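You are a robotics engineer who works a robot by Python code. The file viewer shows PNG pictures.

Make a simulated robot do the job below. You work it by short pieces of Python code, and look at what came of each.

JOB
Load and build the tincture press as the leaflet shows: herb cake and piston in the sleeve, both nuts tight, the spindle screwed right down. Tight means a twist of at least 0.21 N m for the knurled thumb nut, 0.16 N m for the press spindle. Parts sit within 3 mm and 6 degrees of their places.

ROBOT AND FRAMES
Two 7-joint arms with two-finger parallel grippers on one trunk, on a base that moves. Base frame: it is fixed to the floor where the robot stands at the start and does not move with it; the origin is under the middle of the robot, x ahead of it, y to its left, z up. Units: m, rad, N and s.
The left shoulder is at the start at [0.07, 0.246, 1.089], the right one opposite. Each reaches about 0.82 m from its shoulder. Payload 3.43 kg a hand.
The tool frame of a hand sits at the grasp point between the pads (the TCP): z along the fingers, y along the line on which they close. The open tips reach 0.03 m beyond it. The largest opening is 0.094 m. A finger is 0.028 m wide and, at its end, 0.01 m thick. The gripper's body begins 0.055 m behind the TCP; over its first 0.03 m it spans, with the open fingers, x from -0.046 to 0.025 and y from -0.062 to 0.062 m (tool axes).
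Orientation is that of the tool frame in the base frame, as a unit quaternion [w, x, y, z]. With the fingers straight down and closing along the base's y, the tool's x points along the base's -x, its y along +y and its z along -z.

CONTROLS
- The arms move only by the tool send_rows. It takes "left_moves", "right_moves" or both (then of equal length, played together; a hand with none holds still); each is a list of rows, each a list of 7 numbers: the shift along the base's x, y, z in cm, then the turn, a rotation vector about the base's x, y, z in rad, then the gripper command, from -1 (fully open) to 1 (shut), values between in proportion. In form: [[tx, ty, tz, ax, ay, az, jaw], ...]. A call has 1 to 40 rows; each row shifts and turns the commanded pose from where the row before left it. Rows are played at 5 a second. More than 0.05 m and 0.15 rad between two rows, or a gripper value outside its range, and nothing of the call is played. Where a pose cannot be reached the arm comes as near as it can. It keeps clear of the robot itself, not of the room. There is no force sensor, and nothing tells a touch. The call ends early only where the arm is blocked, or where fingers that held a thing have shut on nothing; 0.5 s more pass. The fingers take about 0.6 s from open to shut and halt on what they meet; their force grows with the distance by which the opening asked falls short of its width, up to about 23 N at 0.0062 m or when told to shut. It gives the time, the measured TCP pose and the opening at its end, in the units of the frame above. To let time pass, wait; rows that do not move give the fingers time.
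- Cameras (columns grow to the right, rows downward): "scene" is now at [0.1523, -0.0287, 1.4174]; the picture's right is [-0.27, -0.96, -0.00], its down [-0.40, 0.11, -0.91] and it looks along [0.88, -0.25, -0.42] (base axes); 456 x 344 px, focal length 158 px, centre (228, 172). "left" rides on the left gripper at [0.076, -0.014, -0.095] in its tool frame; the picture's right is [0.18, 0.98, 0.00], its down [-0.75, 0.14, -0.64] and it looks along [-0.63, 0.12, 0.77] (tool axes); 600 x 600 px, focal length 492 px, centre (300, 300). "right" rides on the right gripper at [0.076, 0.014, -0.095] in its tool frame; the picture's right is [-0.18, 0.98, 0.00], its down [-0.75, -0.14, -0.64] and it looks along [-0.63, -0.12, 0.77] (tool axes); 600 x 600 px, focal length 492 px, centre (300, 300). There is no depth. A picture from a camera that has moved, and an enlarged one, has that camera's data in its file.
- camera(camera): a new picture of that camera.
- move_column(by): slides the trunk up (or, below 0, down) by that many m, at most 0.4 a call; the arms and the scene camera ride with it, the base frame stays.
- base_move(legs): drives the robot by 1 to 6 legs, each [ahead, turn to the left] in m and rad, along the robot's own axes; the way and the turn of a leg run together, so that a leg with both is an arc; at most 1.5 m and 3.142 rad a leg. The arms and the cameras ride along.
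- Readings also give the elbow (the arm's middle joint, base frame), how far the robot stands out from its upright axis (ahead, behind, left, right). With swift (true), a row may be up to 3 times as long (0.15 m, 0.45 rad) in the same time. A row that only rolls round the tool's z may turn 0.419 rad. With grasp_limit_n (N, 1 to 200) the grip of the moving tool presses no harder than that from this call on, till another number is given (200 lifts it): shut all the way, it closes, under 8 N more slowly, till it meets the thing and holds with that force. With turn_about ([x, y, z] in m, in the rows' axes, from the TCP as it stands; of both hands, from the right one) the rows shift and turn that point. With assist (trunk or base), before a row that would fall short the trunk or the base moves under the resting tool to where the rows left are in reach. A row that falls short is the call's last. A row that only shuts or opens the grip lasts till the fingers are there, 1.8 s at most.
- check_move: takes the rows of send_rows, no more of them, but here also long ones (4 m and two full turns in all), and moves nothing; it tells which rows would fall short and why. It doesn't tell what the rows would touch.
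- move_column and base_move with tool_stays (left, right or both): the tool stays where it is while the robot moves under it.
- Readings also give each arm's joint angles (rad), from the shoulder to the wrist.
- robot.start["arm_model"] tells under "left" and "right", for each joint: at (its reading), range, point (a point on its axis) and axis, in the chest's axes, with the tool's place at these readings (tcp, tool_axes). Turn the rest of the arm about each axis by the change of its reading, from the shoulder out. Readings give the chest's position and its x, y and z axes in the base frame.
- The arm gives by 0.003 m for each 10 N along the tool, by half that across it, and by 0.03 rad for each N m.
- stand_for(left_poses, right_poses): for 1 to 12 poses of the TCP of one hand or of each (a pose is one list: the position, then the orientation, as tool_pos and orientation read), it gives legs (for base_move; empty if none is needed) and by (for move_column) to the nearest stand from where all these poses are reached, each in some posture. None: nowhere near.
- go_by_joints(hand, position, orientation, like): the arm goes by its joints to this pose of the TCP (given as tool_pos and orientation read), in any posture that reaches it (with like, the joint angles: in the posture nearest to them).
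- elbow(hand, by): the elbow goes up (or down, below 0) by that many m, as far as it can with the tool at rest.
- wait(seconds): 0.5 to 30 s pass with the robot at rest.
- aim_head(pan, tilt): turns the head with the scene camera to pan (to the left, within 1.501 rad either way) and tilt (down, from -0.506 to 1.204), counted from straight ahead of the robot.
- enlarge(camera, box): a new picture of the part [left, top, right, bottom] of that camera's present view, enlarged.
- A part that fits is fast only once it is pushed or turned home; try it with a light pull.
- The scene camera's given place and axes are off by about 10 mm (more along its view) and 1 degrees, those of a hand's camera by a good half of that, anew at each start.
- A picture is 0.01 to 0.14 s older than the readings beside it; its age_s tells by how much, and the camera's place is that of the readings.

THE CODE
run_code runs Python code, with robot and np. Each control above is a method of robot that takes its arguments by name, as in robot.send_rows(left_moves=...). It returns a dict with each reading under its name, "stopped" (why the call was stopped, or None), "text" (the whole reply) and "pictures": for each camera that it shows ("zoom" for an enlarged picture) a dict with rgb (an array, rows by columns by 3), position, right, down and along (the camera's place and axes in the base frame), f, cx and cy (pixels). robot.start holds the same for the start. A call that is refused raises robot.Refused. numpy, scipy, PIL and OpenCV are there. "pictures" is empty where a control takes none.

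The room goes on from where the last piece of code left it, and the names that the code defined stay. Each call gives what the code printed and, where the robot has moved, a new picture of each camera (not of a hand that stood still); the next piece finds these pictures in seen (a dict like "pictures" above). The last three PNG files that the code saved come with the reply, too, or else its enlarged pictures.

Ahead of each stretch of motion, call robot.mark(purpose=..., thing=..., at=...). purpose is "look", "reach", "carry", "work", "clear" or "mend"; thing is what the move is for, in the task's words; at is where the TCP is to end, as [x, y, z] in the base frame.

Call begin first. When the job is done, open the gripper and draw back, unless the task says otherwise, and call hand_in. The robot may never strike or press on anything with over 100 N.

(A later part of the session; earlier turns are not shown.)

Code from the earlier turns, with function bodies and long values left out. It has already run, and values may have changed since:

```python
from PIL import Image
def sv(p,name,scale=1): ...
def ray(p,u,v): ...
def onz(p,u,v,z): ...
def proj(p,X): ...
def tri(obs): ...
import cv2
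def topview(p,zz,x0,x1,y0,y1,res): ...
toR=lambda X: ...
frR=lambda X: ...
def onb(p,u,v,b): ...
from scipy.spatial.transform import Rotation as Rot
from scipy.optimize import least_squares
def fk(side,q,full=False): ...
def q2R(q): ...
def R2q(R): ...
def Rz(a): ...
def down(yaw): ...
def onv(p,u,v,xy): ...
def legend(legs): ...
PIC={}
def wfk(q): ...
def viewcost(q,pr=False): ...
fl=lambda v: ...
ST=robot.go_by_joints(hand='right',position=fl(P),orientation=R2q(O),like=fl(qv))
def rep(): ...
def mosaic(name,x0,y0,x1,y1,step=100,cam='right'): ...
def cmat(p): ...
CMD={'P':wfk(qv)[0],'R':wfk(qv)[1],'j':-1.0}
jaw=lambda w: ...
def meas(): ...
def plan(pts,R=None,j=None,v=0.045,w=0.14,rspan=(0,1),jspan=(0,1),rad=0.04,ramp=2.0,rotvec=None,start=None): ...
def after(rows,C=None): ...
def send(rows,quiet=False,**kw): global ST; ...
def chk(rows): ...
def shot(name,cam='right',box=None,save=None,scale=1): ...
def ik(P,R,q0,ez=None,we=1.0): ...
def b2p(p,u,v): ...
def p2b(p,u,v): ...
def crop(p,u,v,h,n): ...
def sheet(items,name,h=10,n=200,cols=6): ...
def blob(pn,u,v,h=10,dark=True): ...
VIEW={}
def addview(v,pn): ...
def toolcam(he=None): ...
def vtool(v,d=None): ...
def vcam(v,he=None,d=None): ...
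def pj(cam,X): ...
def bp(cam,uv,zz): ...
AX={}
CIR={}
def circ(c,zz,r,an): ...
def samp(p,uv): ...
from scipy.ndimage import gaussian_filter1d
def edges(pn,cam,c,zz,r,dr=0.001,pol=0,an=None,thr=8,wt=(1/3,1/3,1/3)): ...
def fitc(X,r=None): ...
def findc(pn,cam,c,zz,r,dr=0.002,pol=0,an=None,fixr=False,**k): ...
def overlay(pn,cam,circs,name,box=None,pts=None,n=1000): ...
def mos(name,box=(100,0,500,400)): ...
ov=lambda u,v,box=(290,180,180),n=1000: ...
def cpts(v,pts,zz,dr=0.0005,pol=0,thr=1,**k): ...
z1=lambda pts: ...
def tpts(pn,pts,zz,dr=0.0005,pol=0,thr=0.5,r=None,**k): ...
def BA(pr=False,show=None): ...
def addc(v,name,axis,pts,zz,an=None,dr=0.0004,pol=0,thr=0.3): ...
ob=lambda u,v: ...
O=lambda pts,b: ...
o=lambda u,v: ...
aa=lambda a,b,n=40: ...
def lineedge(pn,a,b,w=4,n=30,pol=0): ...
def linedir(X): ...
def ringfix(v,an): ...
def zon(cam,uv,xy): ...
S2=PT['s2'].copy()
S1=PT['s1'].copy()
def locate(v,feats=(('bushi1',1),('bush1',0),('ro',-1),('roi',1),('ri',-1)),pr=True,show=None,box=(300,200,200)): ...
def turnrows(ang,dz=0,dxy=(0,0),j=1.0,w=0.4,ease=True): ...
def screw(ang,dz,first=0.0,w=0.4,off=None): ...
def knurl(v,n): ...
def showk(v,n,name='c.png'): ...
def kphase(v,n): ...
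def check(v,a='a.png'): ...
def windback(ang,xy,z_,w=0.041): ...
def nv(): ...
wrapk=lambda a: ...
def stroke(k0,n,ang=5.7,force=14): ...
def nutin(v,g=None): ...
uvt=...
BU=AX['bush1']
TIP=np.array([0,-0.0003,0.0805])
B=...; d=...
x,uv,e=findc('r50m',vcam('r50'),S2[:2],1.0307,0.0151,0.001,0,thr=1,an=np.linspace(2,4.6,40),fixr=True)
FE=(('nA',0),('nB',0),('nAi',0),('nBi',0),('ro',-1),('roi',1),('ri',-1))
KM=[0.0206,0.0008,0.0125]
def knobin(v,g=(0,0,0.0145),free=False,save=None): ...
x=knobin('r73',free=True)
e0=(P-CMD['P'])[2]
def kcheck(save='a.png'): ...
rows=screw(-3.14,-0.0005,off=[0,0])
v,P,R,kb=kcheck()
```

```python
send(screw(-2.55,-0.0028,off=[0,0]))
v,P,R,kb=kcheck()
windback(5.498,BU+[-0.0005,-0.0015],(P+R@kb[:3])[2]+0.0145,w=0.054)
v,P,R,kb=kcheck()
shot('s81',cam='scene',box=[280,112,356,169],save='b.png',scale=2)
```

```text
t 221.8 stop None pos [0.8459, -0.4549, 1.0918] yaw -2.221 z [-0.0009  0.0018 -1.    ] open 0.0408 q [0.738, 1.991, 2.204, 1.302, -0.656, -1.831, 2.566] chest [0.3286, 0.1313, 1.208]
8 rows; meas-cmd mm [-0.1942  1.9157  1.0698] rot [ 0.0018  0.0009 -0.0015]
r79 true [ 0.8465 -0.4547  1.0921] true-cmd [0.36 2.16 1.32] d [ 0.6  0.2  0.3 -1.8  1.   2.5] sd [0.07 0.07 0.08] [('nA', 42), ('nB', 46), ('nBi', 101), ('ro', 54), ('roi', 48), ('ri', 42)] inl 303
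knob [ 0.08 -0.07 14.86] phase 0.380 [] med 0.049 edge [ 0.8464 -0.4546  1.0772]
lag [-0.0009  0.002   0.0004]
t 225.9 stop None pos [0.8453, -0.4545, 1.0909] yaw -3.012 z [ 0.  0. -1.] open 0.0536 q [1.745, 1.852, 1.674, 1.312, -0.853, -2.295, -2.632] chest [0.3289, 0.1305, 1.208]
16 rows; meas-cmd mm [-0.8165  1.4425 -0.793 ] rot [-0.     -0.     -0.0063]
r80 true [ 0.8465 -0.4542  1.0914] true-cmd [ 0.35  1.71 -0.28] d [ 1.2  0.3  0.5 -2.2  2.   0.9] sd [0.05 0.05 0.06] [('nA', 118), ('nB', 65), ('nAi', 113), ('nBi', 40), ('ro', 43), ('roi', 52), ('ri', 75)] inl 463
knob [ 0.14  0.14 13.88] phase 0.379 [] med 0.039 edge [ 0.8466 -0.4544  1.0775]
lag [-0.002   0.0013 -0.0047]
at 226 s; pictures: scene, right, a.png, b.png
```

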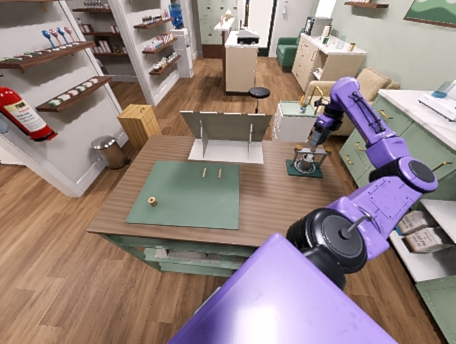

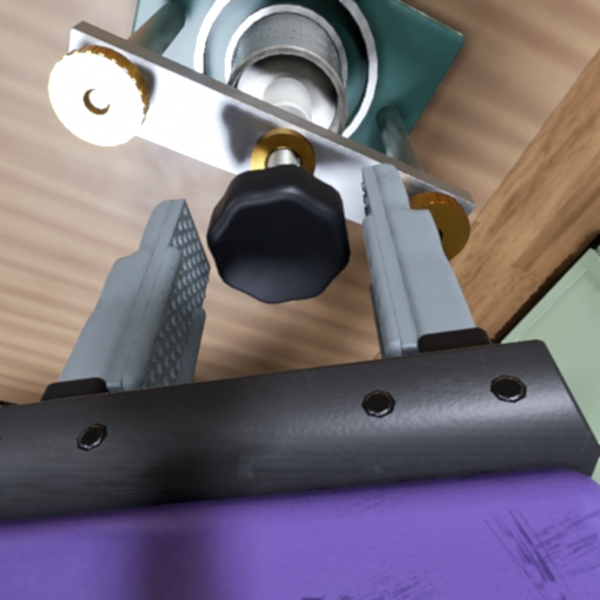

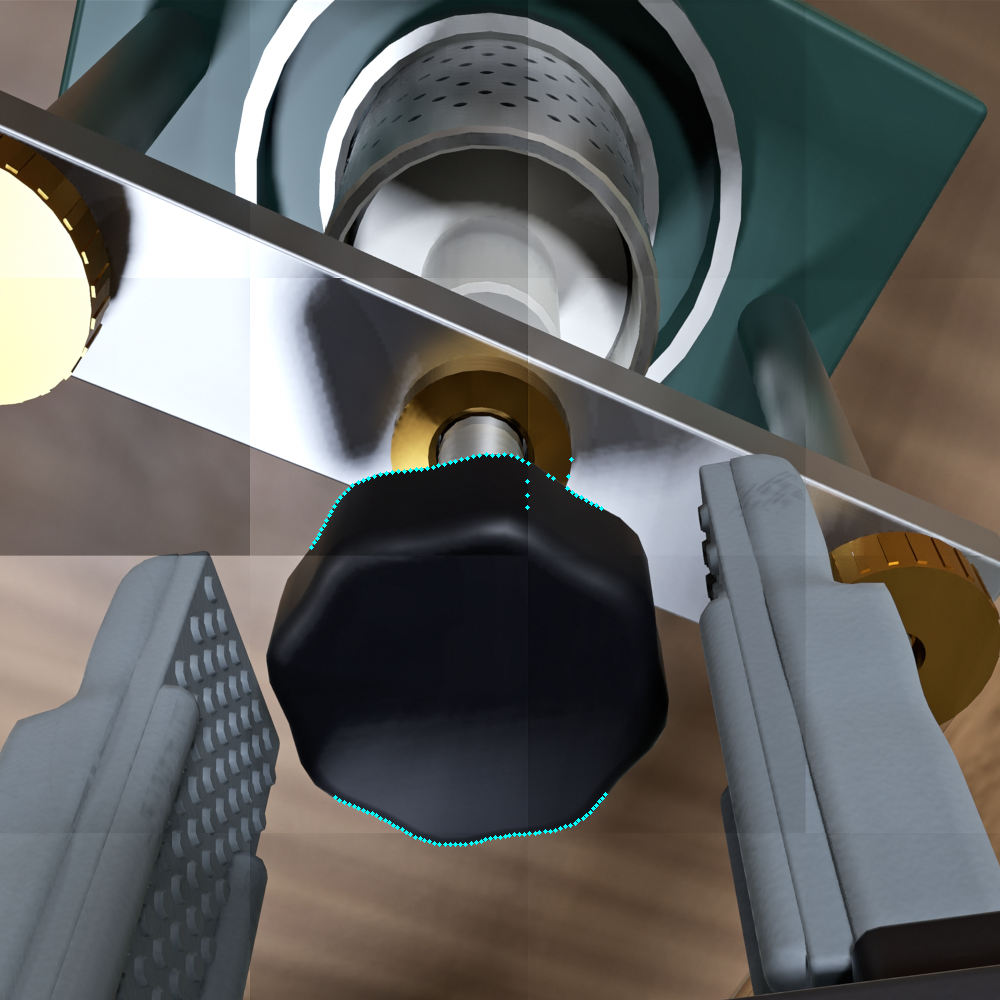

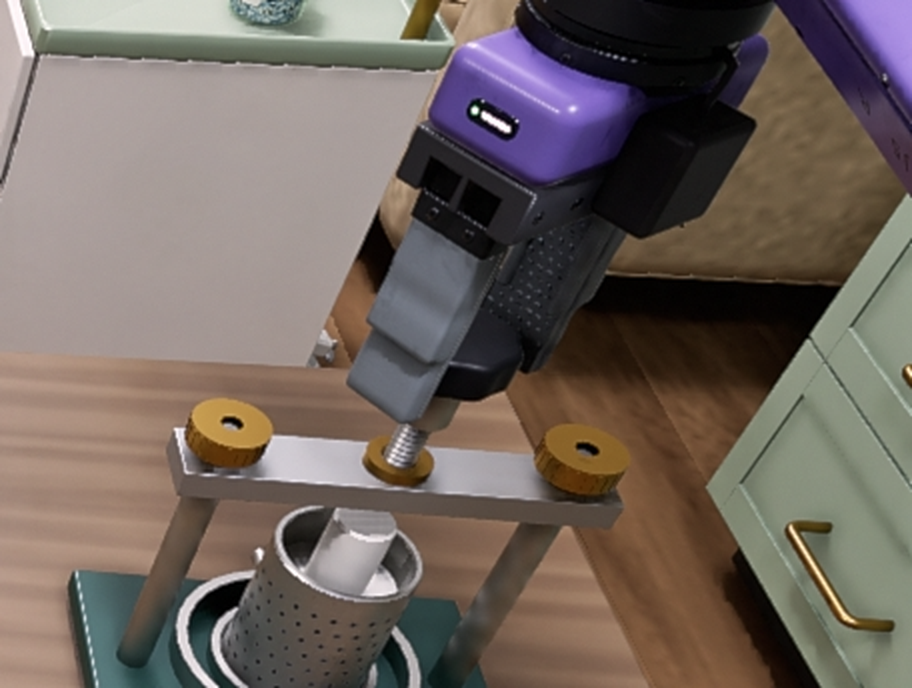

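```python
A=5.498
for i in range(4):
    k0=kb[3];z0=(P+R@kb[:3])[2]
    send([[0,0,0,0,0,0,1.0]]+screw(-A,-0.005*A/2/np.pi,off=[0,0]))
    v,P,R,kb=kcheck();z1_=(P+R@kb[:3])[2];print('sank',round((z0-z1_)*1000,2),'slip',round(kb[3]-k0,3))
    if abs(kb[3]-k0)>0.1 or z0-z1_<0.0036 or ST['stopped']:break
    windback(A,BU+[-0.0004,-0.0017],z1_+0.0150,w=0.054)
    v,P,R,kb=kcheck()
    if ST['stopped'] or np.hypot(*kb[:2])>0.002:break
shot('s89',cam='scene',box=[280,112,356,169],save='b.png',scale=2)
```

```text
t 229.8 stop None pos [0.8473, -0.4549, 1.0886] yaw -2.229 z [-0.0009 -0.0027 -1.    ] open 0.0405 q [0.771, 1.988, 2.178, 1.318, -0.679, -1.824, 2.578] chest [0.3276, 0.1295, 1.2098]
16 rows; meas-cmd mm [1.1835 1.0425 1.2822] rot [-0.0027  0.0009 -0.0086]
r81 true [ 0.8465 -0.4545  1.0875] true-cmd [0.35 1.47 0.19] d [-0.8  0.4 -1.1 -1.5 -0.1  4.3] sd [0.06 0.07 0.08] [('nA', 44), ('nB', 49), ('nBi', 80), ('ro', 61), ('roi', 46), ('ri', 40)] inl 285
knob [ 0.   -0.04 14.71] phase 0.383 [] med 0.050 edge [ 0.8464 -0.4545  1.0728]
lag [-0.0042  0.001  -0.0044]
sank 4.74 slip 0.004
t 233.9 stop None pos [0.8463, -0.4531, 1.0859] yaw -3.014 z [ 0.  0. -1.] open 0.0536 q [1.752, 1.855, 1.653, 1.318, -0.867, -2.271, -2.641] chest [0.3289, 0.1295, 1.2092]
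16 rows; meas-cmd mm [ 0.0835  3.0425 -1.8928] rot [-0.     -0.     -0.0083]
r82 true [ 0.8472 -0.4536  1.0868] true-cmd [ 0.99  2.53 -0.98] d [ 0.9 -0.5  0.9 -2.7  2.8  1. ] sd [0.05 0.05 0.06] [('nA', 118), ('nB', 54), ('nAi', 110), ('nBi', 43), ('ro', 50), ('roi', 52), ('ri', 69)] inl 457
knob [-0.67  0.59 13.71] phase 0.385 [] med 0.041 edge [ 0.8466 -0.4544  1.0731]
lag [-0.0049  0.003  -0.0054]
t 237.8 stop None pos [0.8459, -0.4543, 1.0823] yaw -2.226 z [-0.0009 -0.0027 -1.    ] open 0.0406 q [0.803, 1.976, 2.155, 1.318, -0.695, -1.822, 2.574] chest [0.3288, 0.1299, 1.2091]
16 rows; meas-cmd mm [-0.3165  1.8425 -1.1176] rot [-0.0027  0.0009 -0.0059]
r83 true [ 0.8469 -0.4538  1.0831] true-cmd [ 0.71  2.3  -0.36] d [ 1.   0.5  0.8 -1.4 -0.1  3.3] sd [0.06 0.06 0.07] [('nA', 49), ('nB', 63), ('nBi', 104), ('ro', 55), ('roi', 45), ('ri', 42)] inl 322
knob [-0.83 -0.04 14.64] phase 0.385 [] med 0.065 edge [ 0.8464 -0.4545  1.0684]
lag [-0.0041 -0.0007 -0.0014]
sank 4.69 slip 0.0
t 241.8 stop None pos [0.8476, -0.4546, 1.0833] yaw -3.010 z [-0.006  -0.0004 -1.    ] open 0.0535 q [1.761, 1.857, 1.637, 1.318, -0.873, -2.264, -2.651] chest [0.3289, 0.1295, 1.2091]
16 rows; meas-cmd mm [ 1.3835  1.5425 -0.1248] rot [-0.0004  0.006  -0.0043]
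r84 true [ 0.8468 -0.454   1.0833] true-cmd [ 0.55  2.17 -0.08] d [-0.8  0.6  0.  -2.1  0.1 -1.7] sd [0.04 0.05 0.05] [('nA', 119), ('nB', 52), ('nAi', 106), ('nBi', 44), ('ro', 45), ('roi', 50), ('ri', 72)] inl 454
knob [-0.16  0.32 14.7 ] phase 0.381 [] med 0.048 edge [ 0.8466 -0.4544  1.0686]
lag [-0.003   0.0054 -0.0044]
t 246.0 stop None pos [0.8467, -0.4549, 1.0787] yaw -2.230 z [-0.0018 -0.0009 -1.    ] open 0.0407 q [0.794, 1.976, 2.15, 1.316, -0.695, -1.808, 2.573] chest [0.3264, 0.1298, 1.2088]
16 rows; meas-cmd mm [ 0.4835  1.2425 -0.3496] rot [-0.0009  0.0018 -0.0104]
r85 true [ 0.8464 -0.4546  1.0788] true-cmd [ 0.19  1.55 -0.28] d [-0.3  0.3  0.1 -1.9 -1.6  0.5] sd [0.06 0.06 0.07] [('nA', 49), ('nB', 58), ('nBi', 91), ('ro', 52), ('roi', 44), ('ri', 46)] inl 315
knob [ 0.05 -0.05 14.73] phase 0.387 [] med 0.058 edge [ 0.8464 -0.4545  1.064 ]
lag [-0.0017 -0.0009 -0.009 ]
sank 4.61 slip 0.007
t 250.0 stop None pos [0.847, -0.4552, 1.0772] yaw -3.008 z [-0.002  -0.0001 -1.    ] open 0.0535 q [1.751, 1.862, 1.63, 1.323, -0.885, -2.231, -2.672] chest [0.3283, 0.1302, 1.2087]
16 rows; meas-cmd mm [ 0.7835  0.9425 -1.842 ] rot [-0.0001  0.002  -0.0023]
r86 true [ 0.8473 -0.4538  1.0777] true-cmd [ 1.04  2.38 -1.38] d [ 0.3  1.4  0.5 -2.6  0.8 -1. ] sd [0.04 0.05 0.05] [('nA', 117), ('nB', 53), ('nAi', 100), ('nBi', 42), ('ro', 51), ('roi', 50), ('ri', 70)] inl 447
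knob [-0.72  0.5  13.3 ] phase 0.395 [] med 0.045 edge [ 0.8466 -0.4544  1.0644]
lag [-0.0031  0.0014 -0.0028]
t 253.9 stop None pos [0.8469, -0.4539, 1.0737] yaw -2.226 z [ 0.  0. -1.] open 0.0408 q [0.812, 1.972, 2.131, 1.321, -0.705, -1.799, 2.567] chest [0.3289, 0.1306, 1.208]
16 rows; meas-cmd mm [ 0.6835  2.2425 -0.9668] rot [ 0.      0.     -0.0059]
r87 true [ 0.8469 -0.4541  1.0732] true-cmd [ 0.65  2.08 -1.48] d [-0.  -0.2 -0.5 -2.   0.1  3.5] sd [0.04 0.04 0.06] [('nA', 52), ('nB', 43), ('nAi', 33), ('nBi', 102), ('ro', 52), ('roi', 43), ('ri', 38)] inl 332
knob [-0.67 -0.05 13.51] phase 0.395 [] med 0.060 edge [ 0.8464 -0.4546  1.0597]
lag [-0.0012  0.0001 -0.0024]
sank 4.69 slip -0.001
t 257.9 stop None pos [0.848, -0.4552, 1.0751] yaw -3.008 z [ 0.  0. -1.] open 0.0535 q [1.709, 1.866, 1.649, 1.323, -0.885, -2.201, -2.693] chest [0.3289, 0.1306, 1.2082]
16 rows; meas-cmd mm [1.7835 0.9425 0.4212] rot [-0.     -0.     -0.0023]
r88 true [ 0.8469 -0.4546  1.0746] true-cmd [ 0.73  1.52 -0.05] d [-1.1  0.6 -0.5 -2.8  1.9  0.2] sd [0.04 0.05 0.05] [('nA', 117), ('nB', 59), ('nAi', 101), ('nBi', 35), ('ro', 52), ('roi', 56), ('ri', 73)] inl 446
knob [-0.31 -0.26 14.63] phase 0.405 [] med 0.064 edge [ 0.8466 -0.4544  1.06  ]
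lag [-0.0021  0.0006 -0.0003]
at 258 s; pictures: scene, right, a.png, b.png
```

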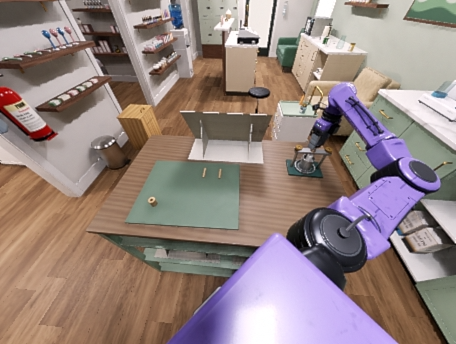

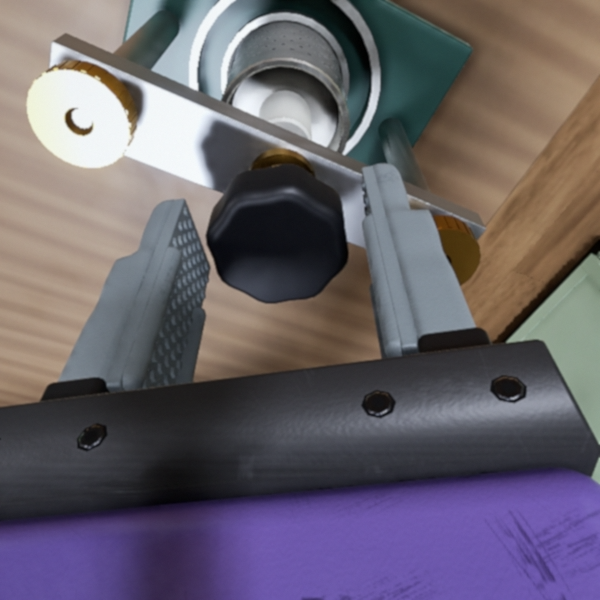

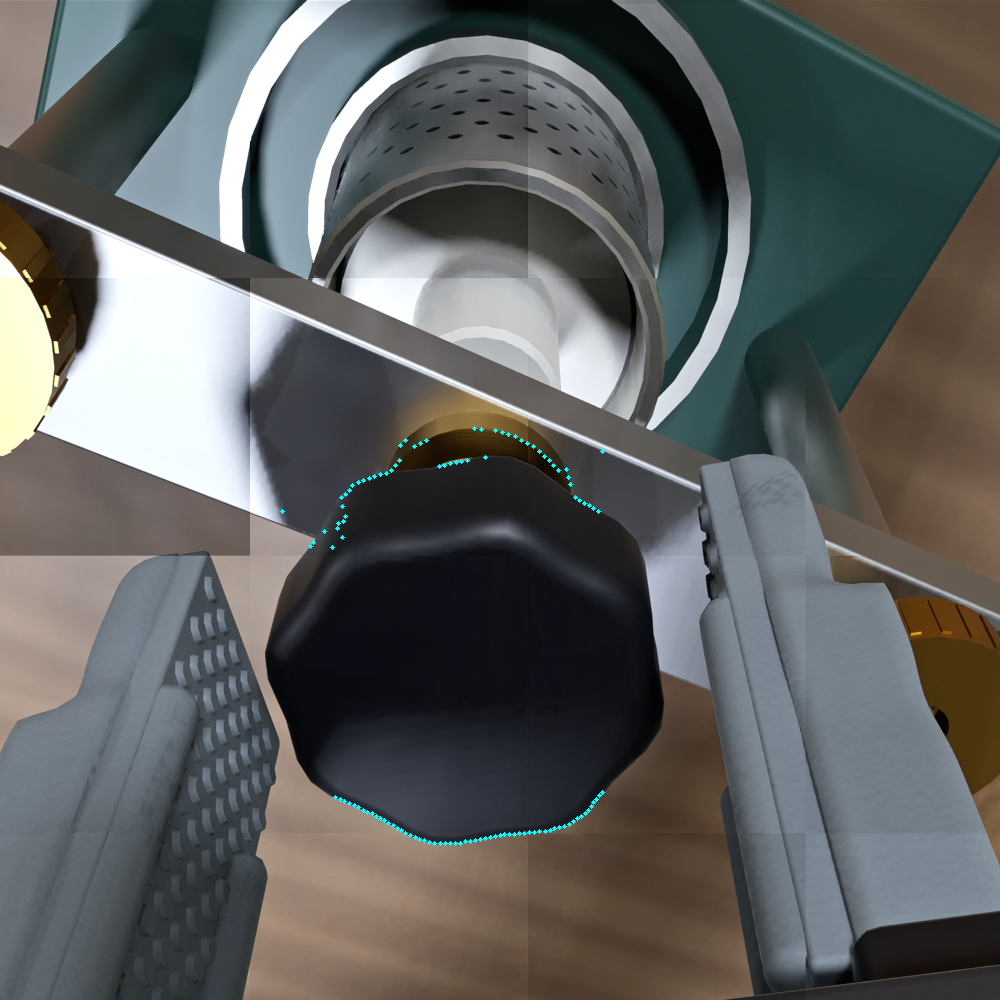

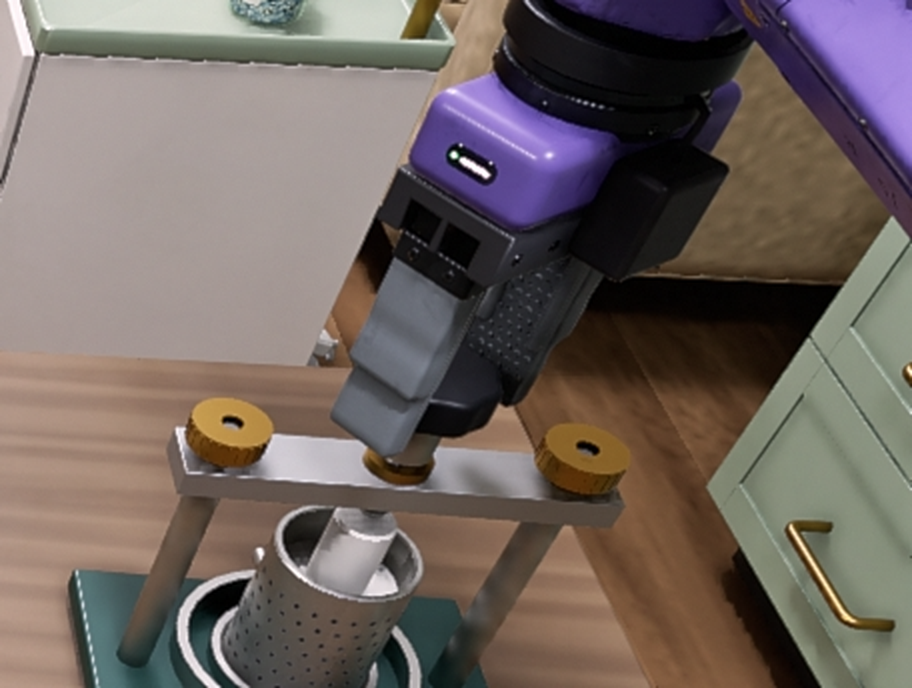

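```python
k0=kb[3];tot=0
for i,ang in enumerate([3.3,0.5,0.5,0.5,0.5,0.3]):
    rows=screw(-ang,-0.005*ang/2/np.pi,off=[0,0],w=0.4 if i==0 else 0.25)
    if i==0: send([[0,0,0,0,0,0,1.0]]+rows,grasp_limit_n=16)
    else: send(rows)
    tot+=ang
    v,P,R,kb=kcheck();lag=Rot.from_matrix(R@CMD['R'].T).as_rotvec()[2];print('tot',tot,'slip',round(kb[3]-k0,3))
    if abs(kb[3]-k0)>0.035 or lag>0.005 or ST['stopped'] or abs(VIEW[v]['d'][5])>0.008:break
shot('s92',cam='scene',box=[280,112,356,169],save='b.png',scale=2)
```

```text
t 261.1 stop None pos [0.8467, -0.4542, 1.0723] yaw -0.026 z [ 0.002 -0.002 -1.   ] open 0.0412 q [1.227, 1.904, 1.923, 1.332, -0.822, -1.979, 0.487] chest [0.3293, 0.1297, 1.2095]
11 rows; meas-cmd mm [0.4835 1.9425 0.2473] rot [-0.002 -0.002 -0.004]
r89 true [ 0.8458 -0.4544  1.0718] true-cmd [-0.38  1.76 -0.27] d [-0.9 -0.2 -0.5 -0.7 -0.8  2.1] sd [0.03 0.04 0.03] [('nA', 117), ('nB', 115), ('nAi', 120), ('nBi', 120), ('ro', 55), ('roi', 62), ('ri', 74)] inl 636
knob [-0.66 -0.03 14.33] phase 0.402 [] med 0.044 edge [ 0.8465 -0.4545  1.0575]
lag [-0.0041 -0.0024 -0.0004]
tot 3.3 slip -0.003
t 263.1 stop None pos [0.8466, -0.4541, 1.072] yaw -0.524 z [-0.001  -0.0039 -1.    ] open 0.0412 q [1.148, 1.909, 1.963, 1.325, -0.805, -1.948, 0.963] chest [0.3285, 0.1311, 1.21]
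3 rows; meas-cmd mm [0.3835 2.0425 0.3452] rot [-0.0039  0.001  -0.0019]
r90 true [ 0.8458 -0.4539  1.0714] true-cmd [-0.42  2.2  -0.27] d [-0.8  0.2 -0.6 -0.7 -1.6 -0.1] sd [0.04 0.03 0.03] [('nA', 117), ('nB', 98), ('nAi', 120), ('nBi', 117), ('ro', 54), ('roi', 62), ('ri', 74)] inl 614
knob [-0.97 -0.   14.31] phase 0.216 [] med 0.036 edge [ 0.8466 -0.4545  1.0571]
lag [-0.0042  0.0004 -0.0019]
tot 3.8 slip -0.188
at 263 s; pictures: scene, right, a.png, b.png
```

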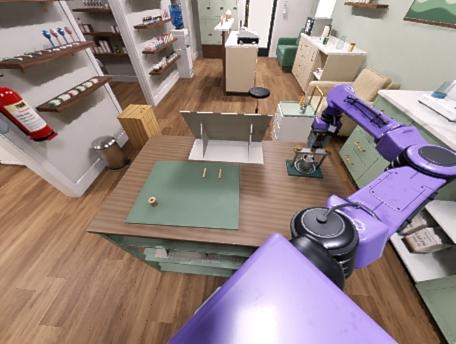

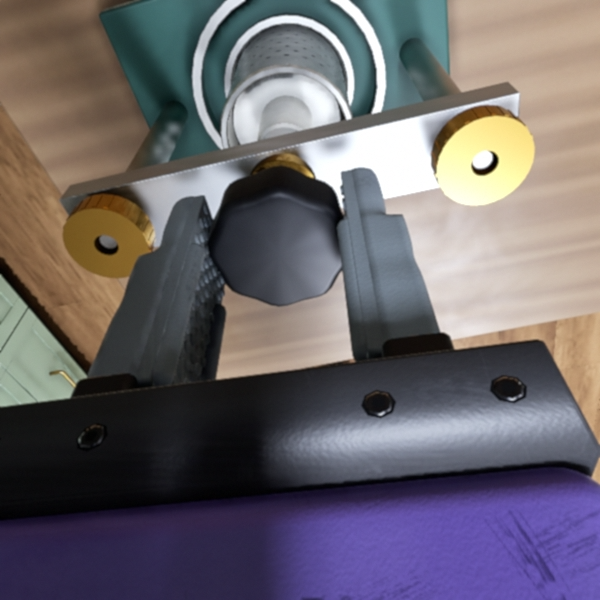

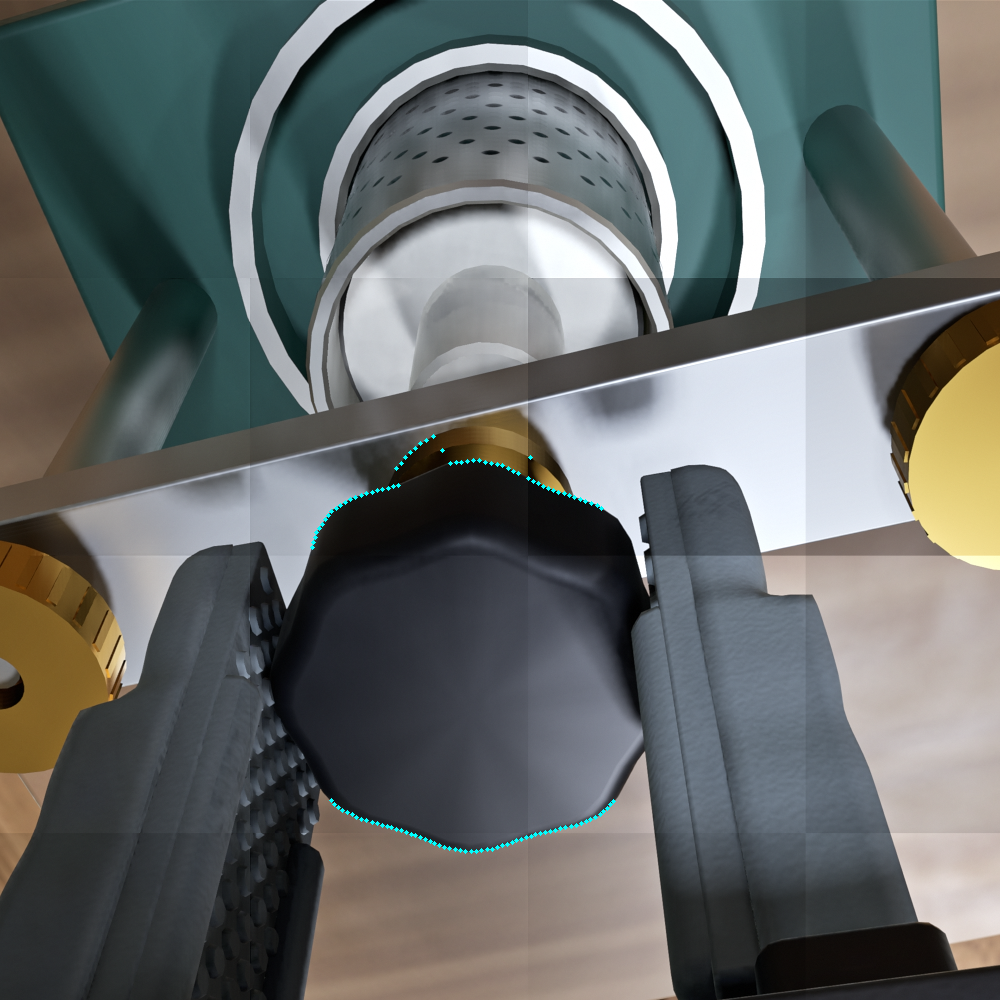

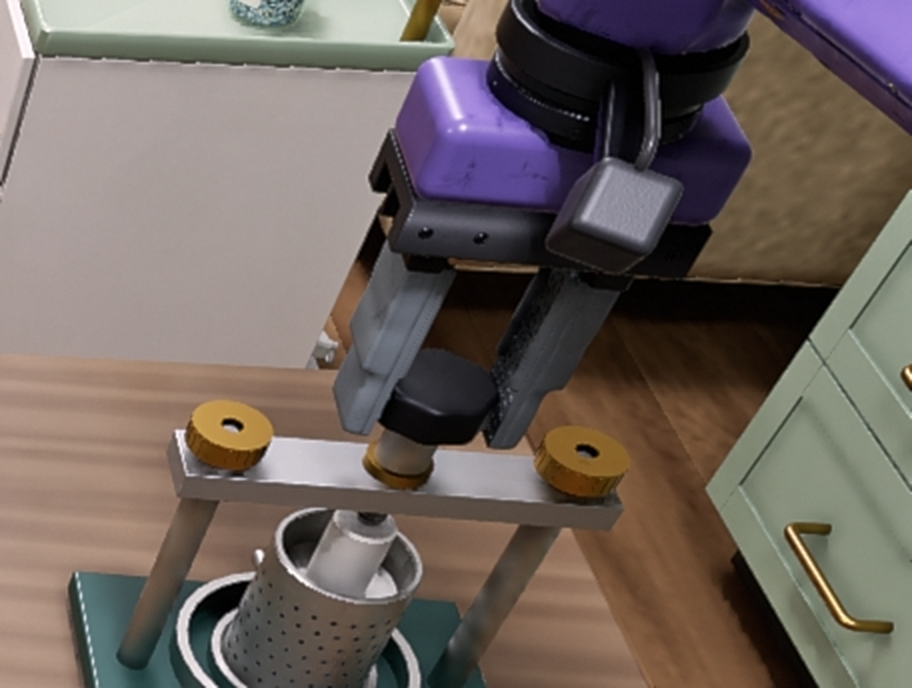

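```python
k0=kb[3];y1=np.arctan2(-R[1,0],-R[0,0])
send([[0,0,0,0,0,0,1.0]]+[[0,0,0,0,0,-0.08,1.0]]*3,grasp_limit_n=200)
v,P,R1,kb=kcheck();y2=np.arctan2(-R1[1,0],-R1[0,0]);print('hand turned',y1-y2,'slip',k0-kb[3])
```

```text
t 264.4 stop None pos [0.8467, -0.454, 1.0718] yaw -0.754 z [-0.0015 -0.0037 -1.    ] open 0.041 q [1.11, 1.913, 1.984, 1.326, -0.796, -1.934, 1.187] chest [0.3288, 0.1294, 1.2093]
4 rows; meas-cmd mm [0.4835 2.1425 0.1452] rot [-0.0037  0.0015  0.0084]
r91 true [ 0.846  -0.4538  1.0712] true-cmd [-0.23  2.36 -0.45] d [-0.7  0.2 -0.6 -1.2 -0.8  1.5] sd [0.04 0.03 0.04] [('nA', 118), ('nB', 67), ('nAi', 120), ('nBi', 63), ('ro', 47), ('roi', 51), ('ri', 68)] inl 498
knob [-0.94 -0.03 14.27] phase 0.100 [] med 0.036 edge [ 0.8466 -0.4545  1.0569]
lag [-0.0042  0.0015  0.0091]
hand turned 0.22894311147046742 slip 0.11652471668992925
at 264 s; pictures: scene, right, a.png
```

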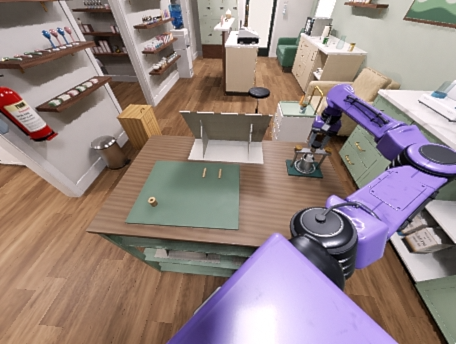

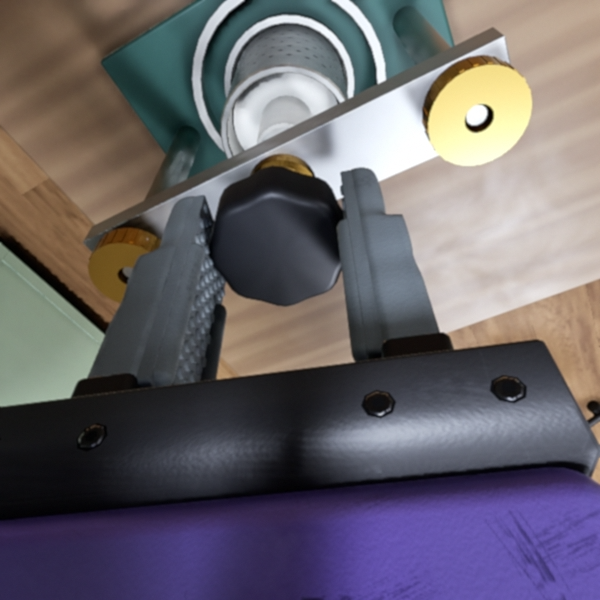

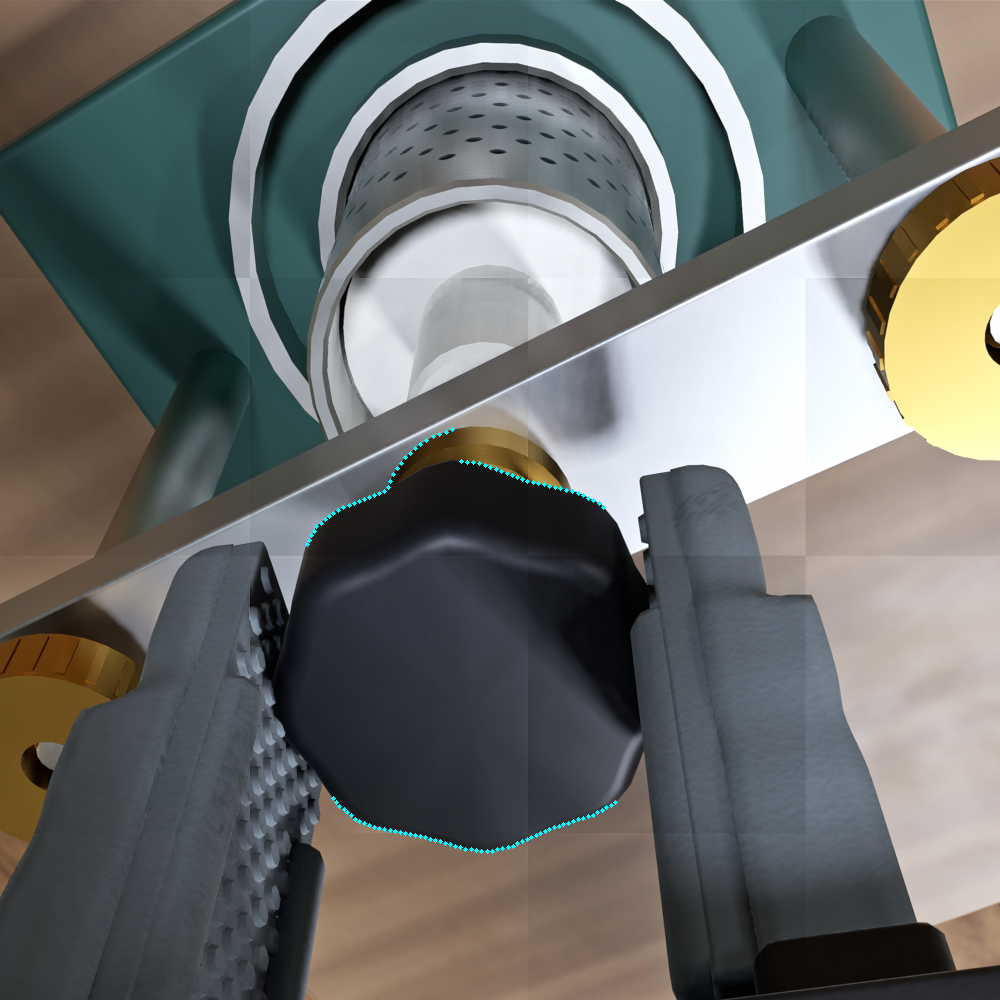

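```python
END=frR([0.86,-0.08,1.17])
robot.mark(purpose='clear',thing='press spindle',at=fl(END))
k0=kb[3]
send([[0,0,0,0,0,0,jaw(0.062)]])
v,P,R,kb=kcheck(None);sp=Rot.from_matrix(R@R1.T).as_rotvec();print('spring',sp,'phase change',kb[3]-k0)
if sp[2]<-0.006:
    rows=plan([CMD['P']+[0,0,0.07],END],j=-1.0,jspan=(0.2,0.9),rad=0.035,v=0.035)
    if 'every row' in chk(rows): send(rows)
v=nv();mos(v,(0,0,600,400));P,R=locate(v,FE)
overlay(v+'m',vcam(v),[(AX['press'],0.9685,0.0283),(AX['press'],0.987,0.011)],'a.png',box=(*pj(vcam(v),np.r_[BU,0.98])[0],150))
shot('sE',cam='scene',box=[274,128,350,185],save='b.png',scale=2)
shot('sE2',cam='scene',box=[110,90,350,270],save='c.png',scale=2)
```

```text
t 265.0 stop None pos [0.8467, -0.4548, 1.0719] yaw -0.763 z [-0.0026 -0.0011 -1.    ] open 0.0617 q [1.108, 1.913, 1.986, 1.325, -0.796, -1.932, 1.196] chest [0.329, 0.1292, 1.2093]
1 rows; meas-cmd mm [0.4835 1.3425 0.2452] rot [-0.0011  0.0026 -0.0005]
r92 true [ 0.8462 -0.4543  1.071 ] true-cmd [ 0.02  1.85 -0.64] d [-0.5  0.5 -0.9 -1.6 -1.2  2.1] sd [0.05 0.04 0.09] [('nA', 118), ('nB', 56), ('nAi', 120), ('nBi', 9), ('ro', 44), ('roi', 49), ('ri', 70)] inl 420
knob [-0.48  0.15 13.93] phase 0.090 [] med 0.033 edge [ 0.8467 -0.4546  1.0571]
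lag [-0.0033  0.0021  0.0016]
spring [ 0.0009  0.0007 -0.0075] phase change -0.00955684948607144
every row is in reach
t 267.2 stop None pos [0.7545, -0.4209, 1.1676] yaw -0.767 z [-0.0037  0.0015 -1.    ] open 0.094 q [1.131, 2.258, 2.119, 1.665, -0.524, -2.157, 1.388] chest [0.329, 0.1293, 1.2093]
8 rows; meas-cmd mm [ 1.8643  2.8211 -2.4   ] rot [ 0.0015  0.0037 -0.005 ]
r93 true [ 0.7531 -0.4206  1.167 ] true-cmd [ 0.47  3.13 -3.  ] d [-1.4  0.3 -0.6 -1.8 -4.6 -1.7] sd [0.12 0.16 0.09] [('nA', 59), ('nB', 114), ('nAi', 47), ('nBi', 120), ('ro', 84), ('roi', 85), ('ri', 75)] inl 569
at 267 s; pictures: scene, right, a.png, b.png, c.png
```

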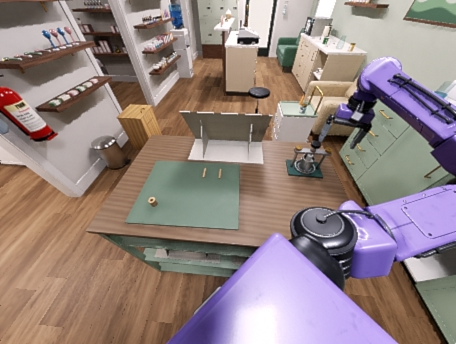

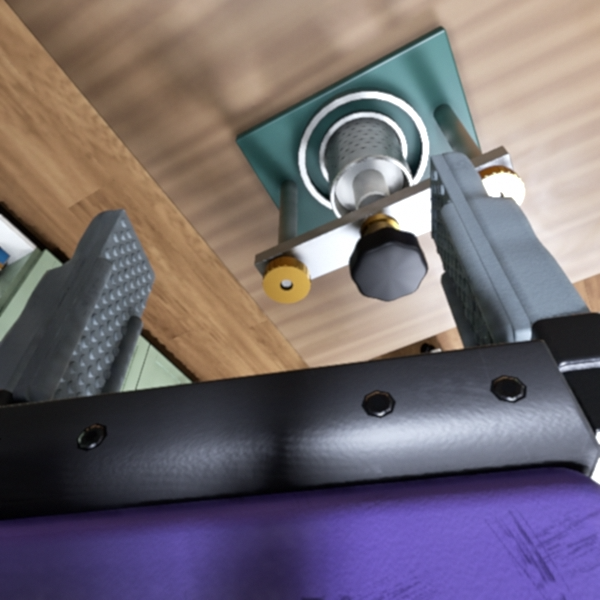

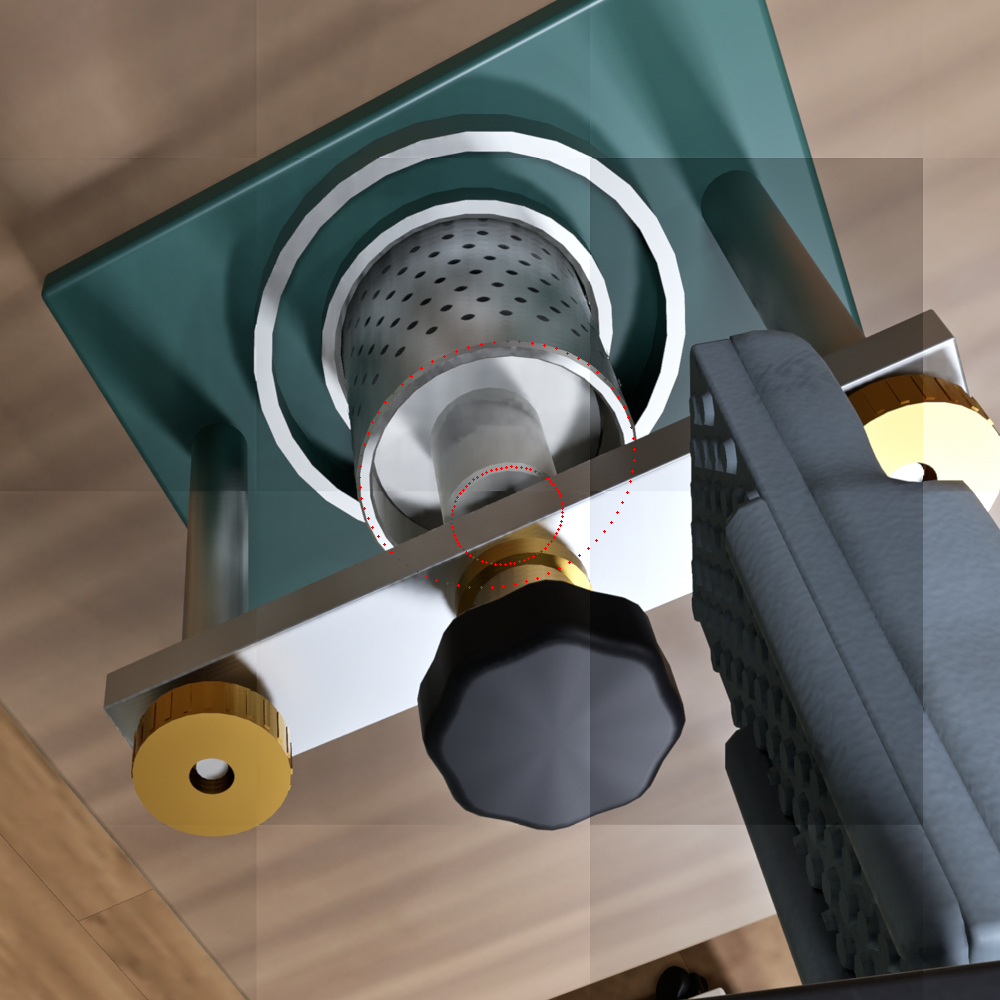

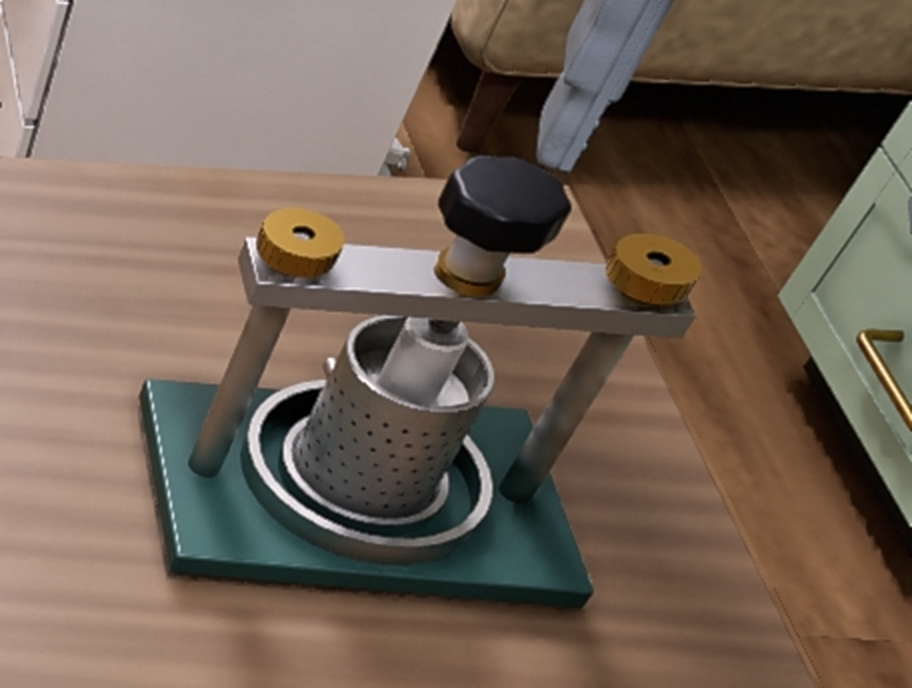

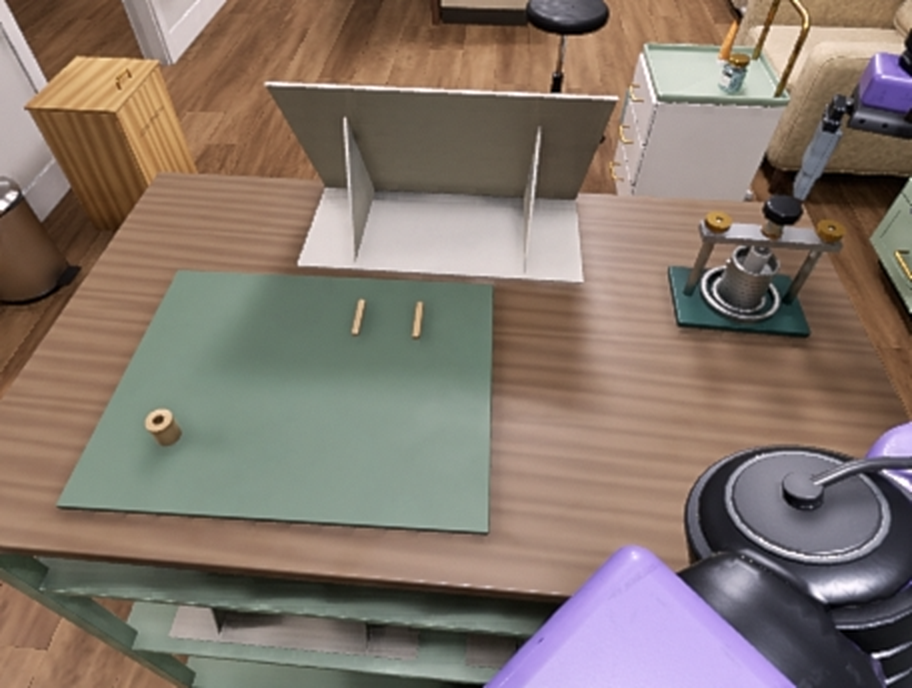

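```python
T=[]
for ax,zz,vs in [('nB',1.0307,['r47','r50','r78','r89','r93']),('nA',1.0306,['r70','r74','r80','r89','r92'])]:
    row=[]
    for w in vs:
        g=np.linspace(-0.02,0.02,280);X,Y=np.meshgrid(g,g[::-1])
        uv=pj(vcam(w),np.c_[X.ravel()+AX[ax][0],Y.ravel()+AX[ax][1],np.full(X.size,zz-0.001)]).reshape(280,280,2)
        im=np.ascontiguousarray(samp(PIC[VIEW[w]['pn']],uv).astype(np.uint8))
        for a in np.arange(24)*np.pi/12: cv2.line(im,(int(140+113*np.cos(a)),int(140-113*np.sin(a))),(int(140+122*np.cos(a)),int(140-122*np.sin(a))),(0,255,255),1)
        cv2.putText(im,ax+' '+w,(3,14),0,0.5,(255,0,255));row.append(im)
    T.append(np.hstack(row))
Image.fromarray(np.vstack(T)).resize((1900,760),Image.LANCZOS).save('a.png')
```

```text
at 267 s; pictures: a.png
```

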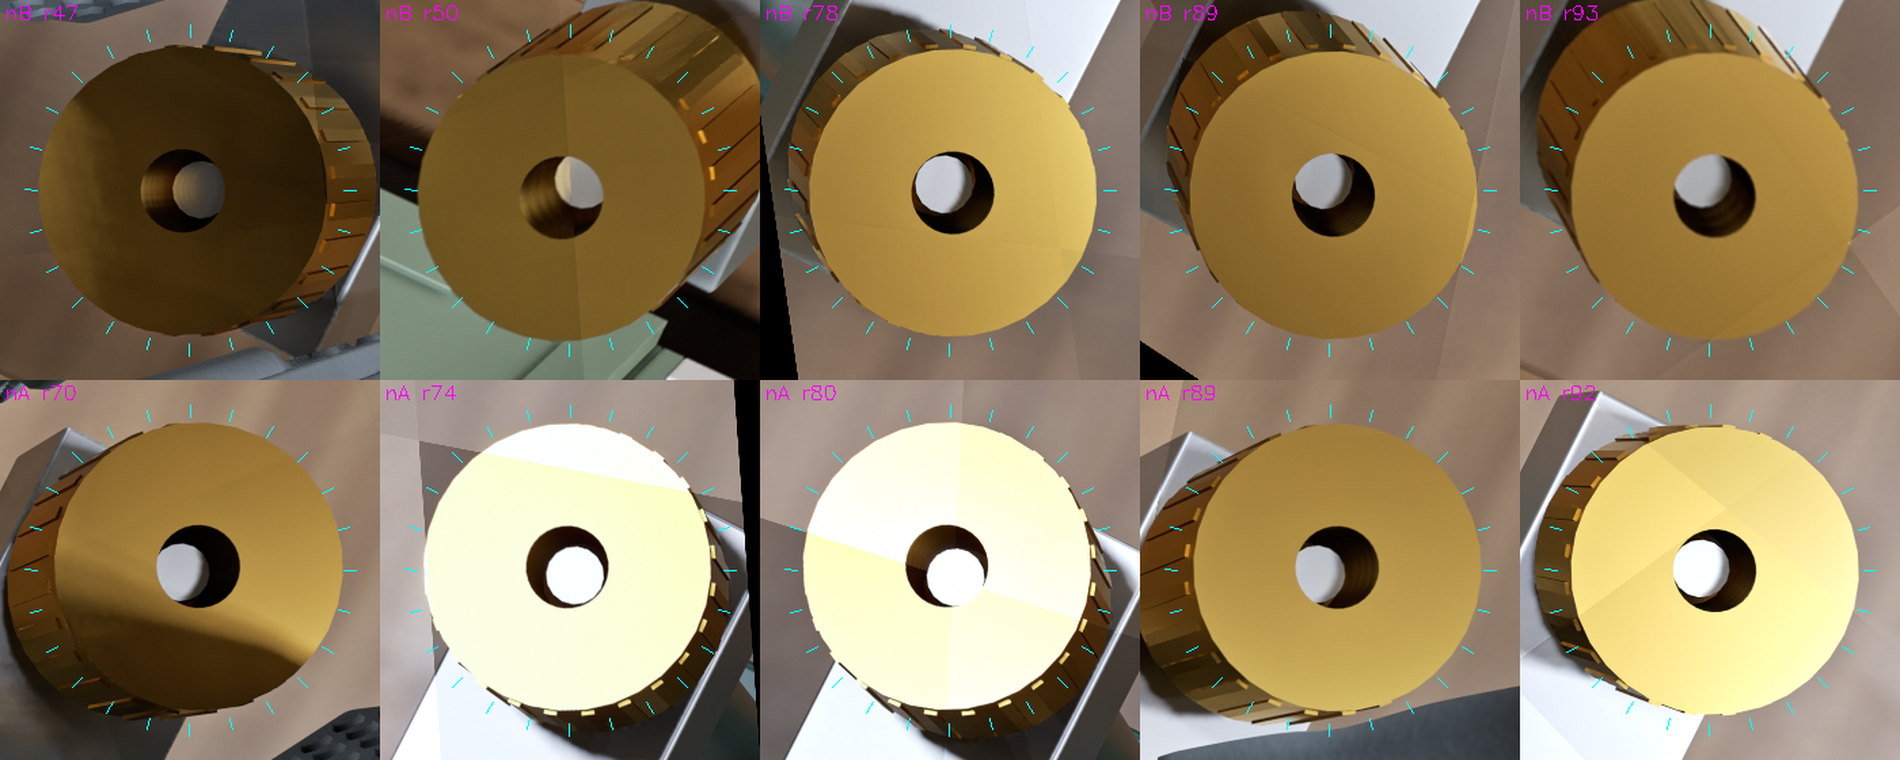

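Request:
hand_in()

```text
Handed in.
```

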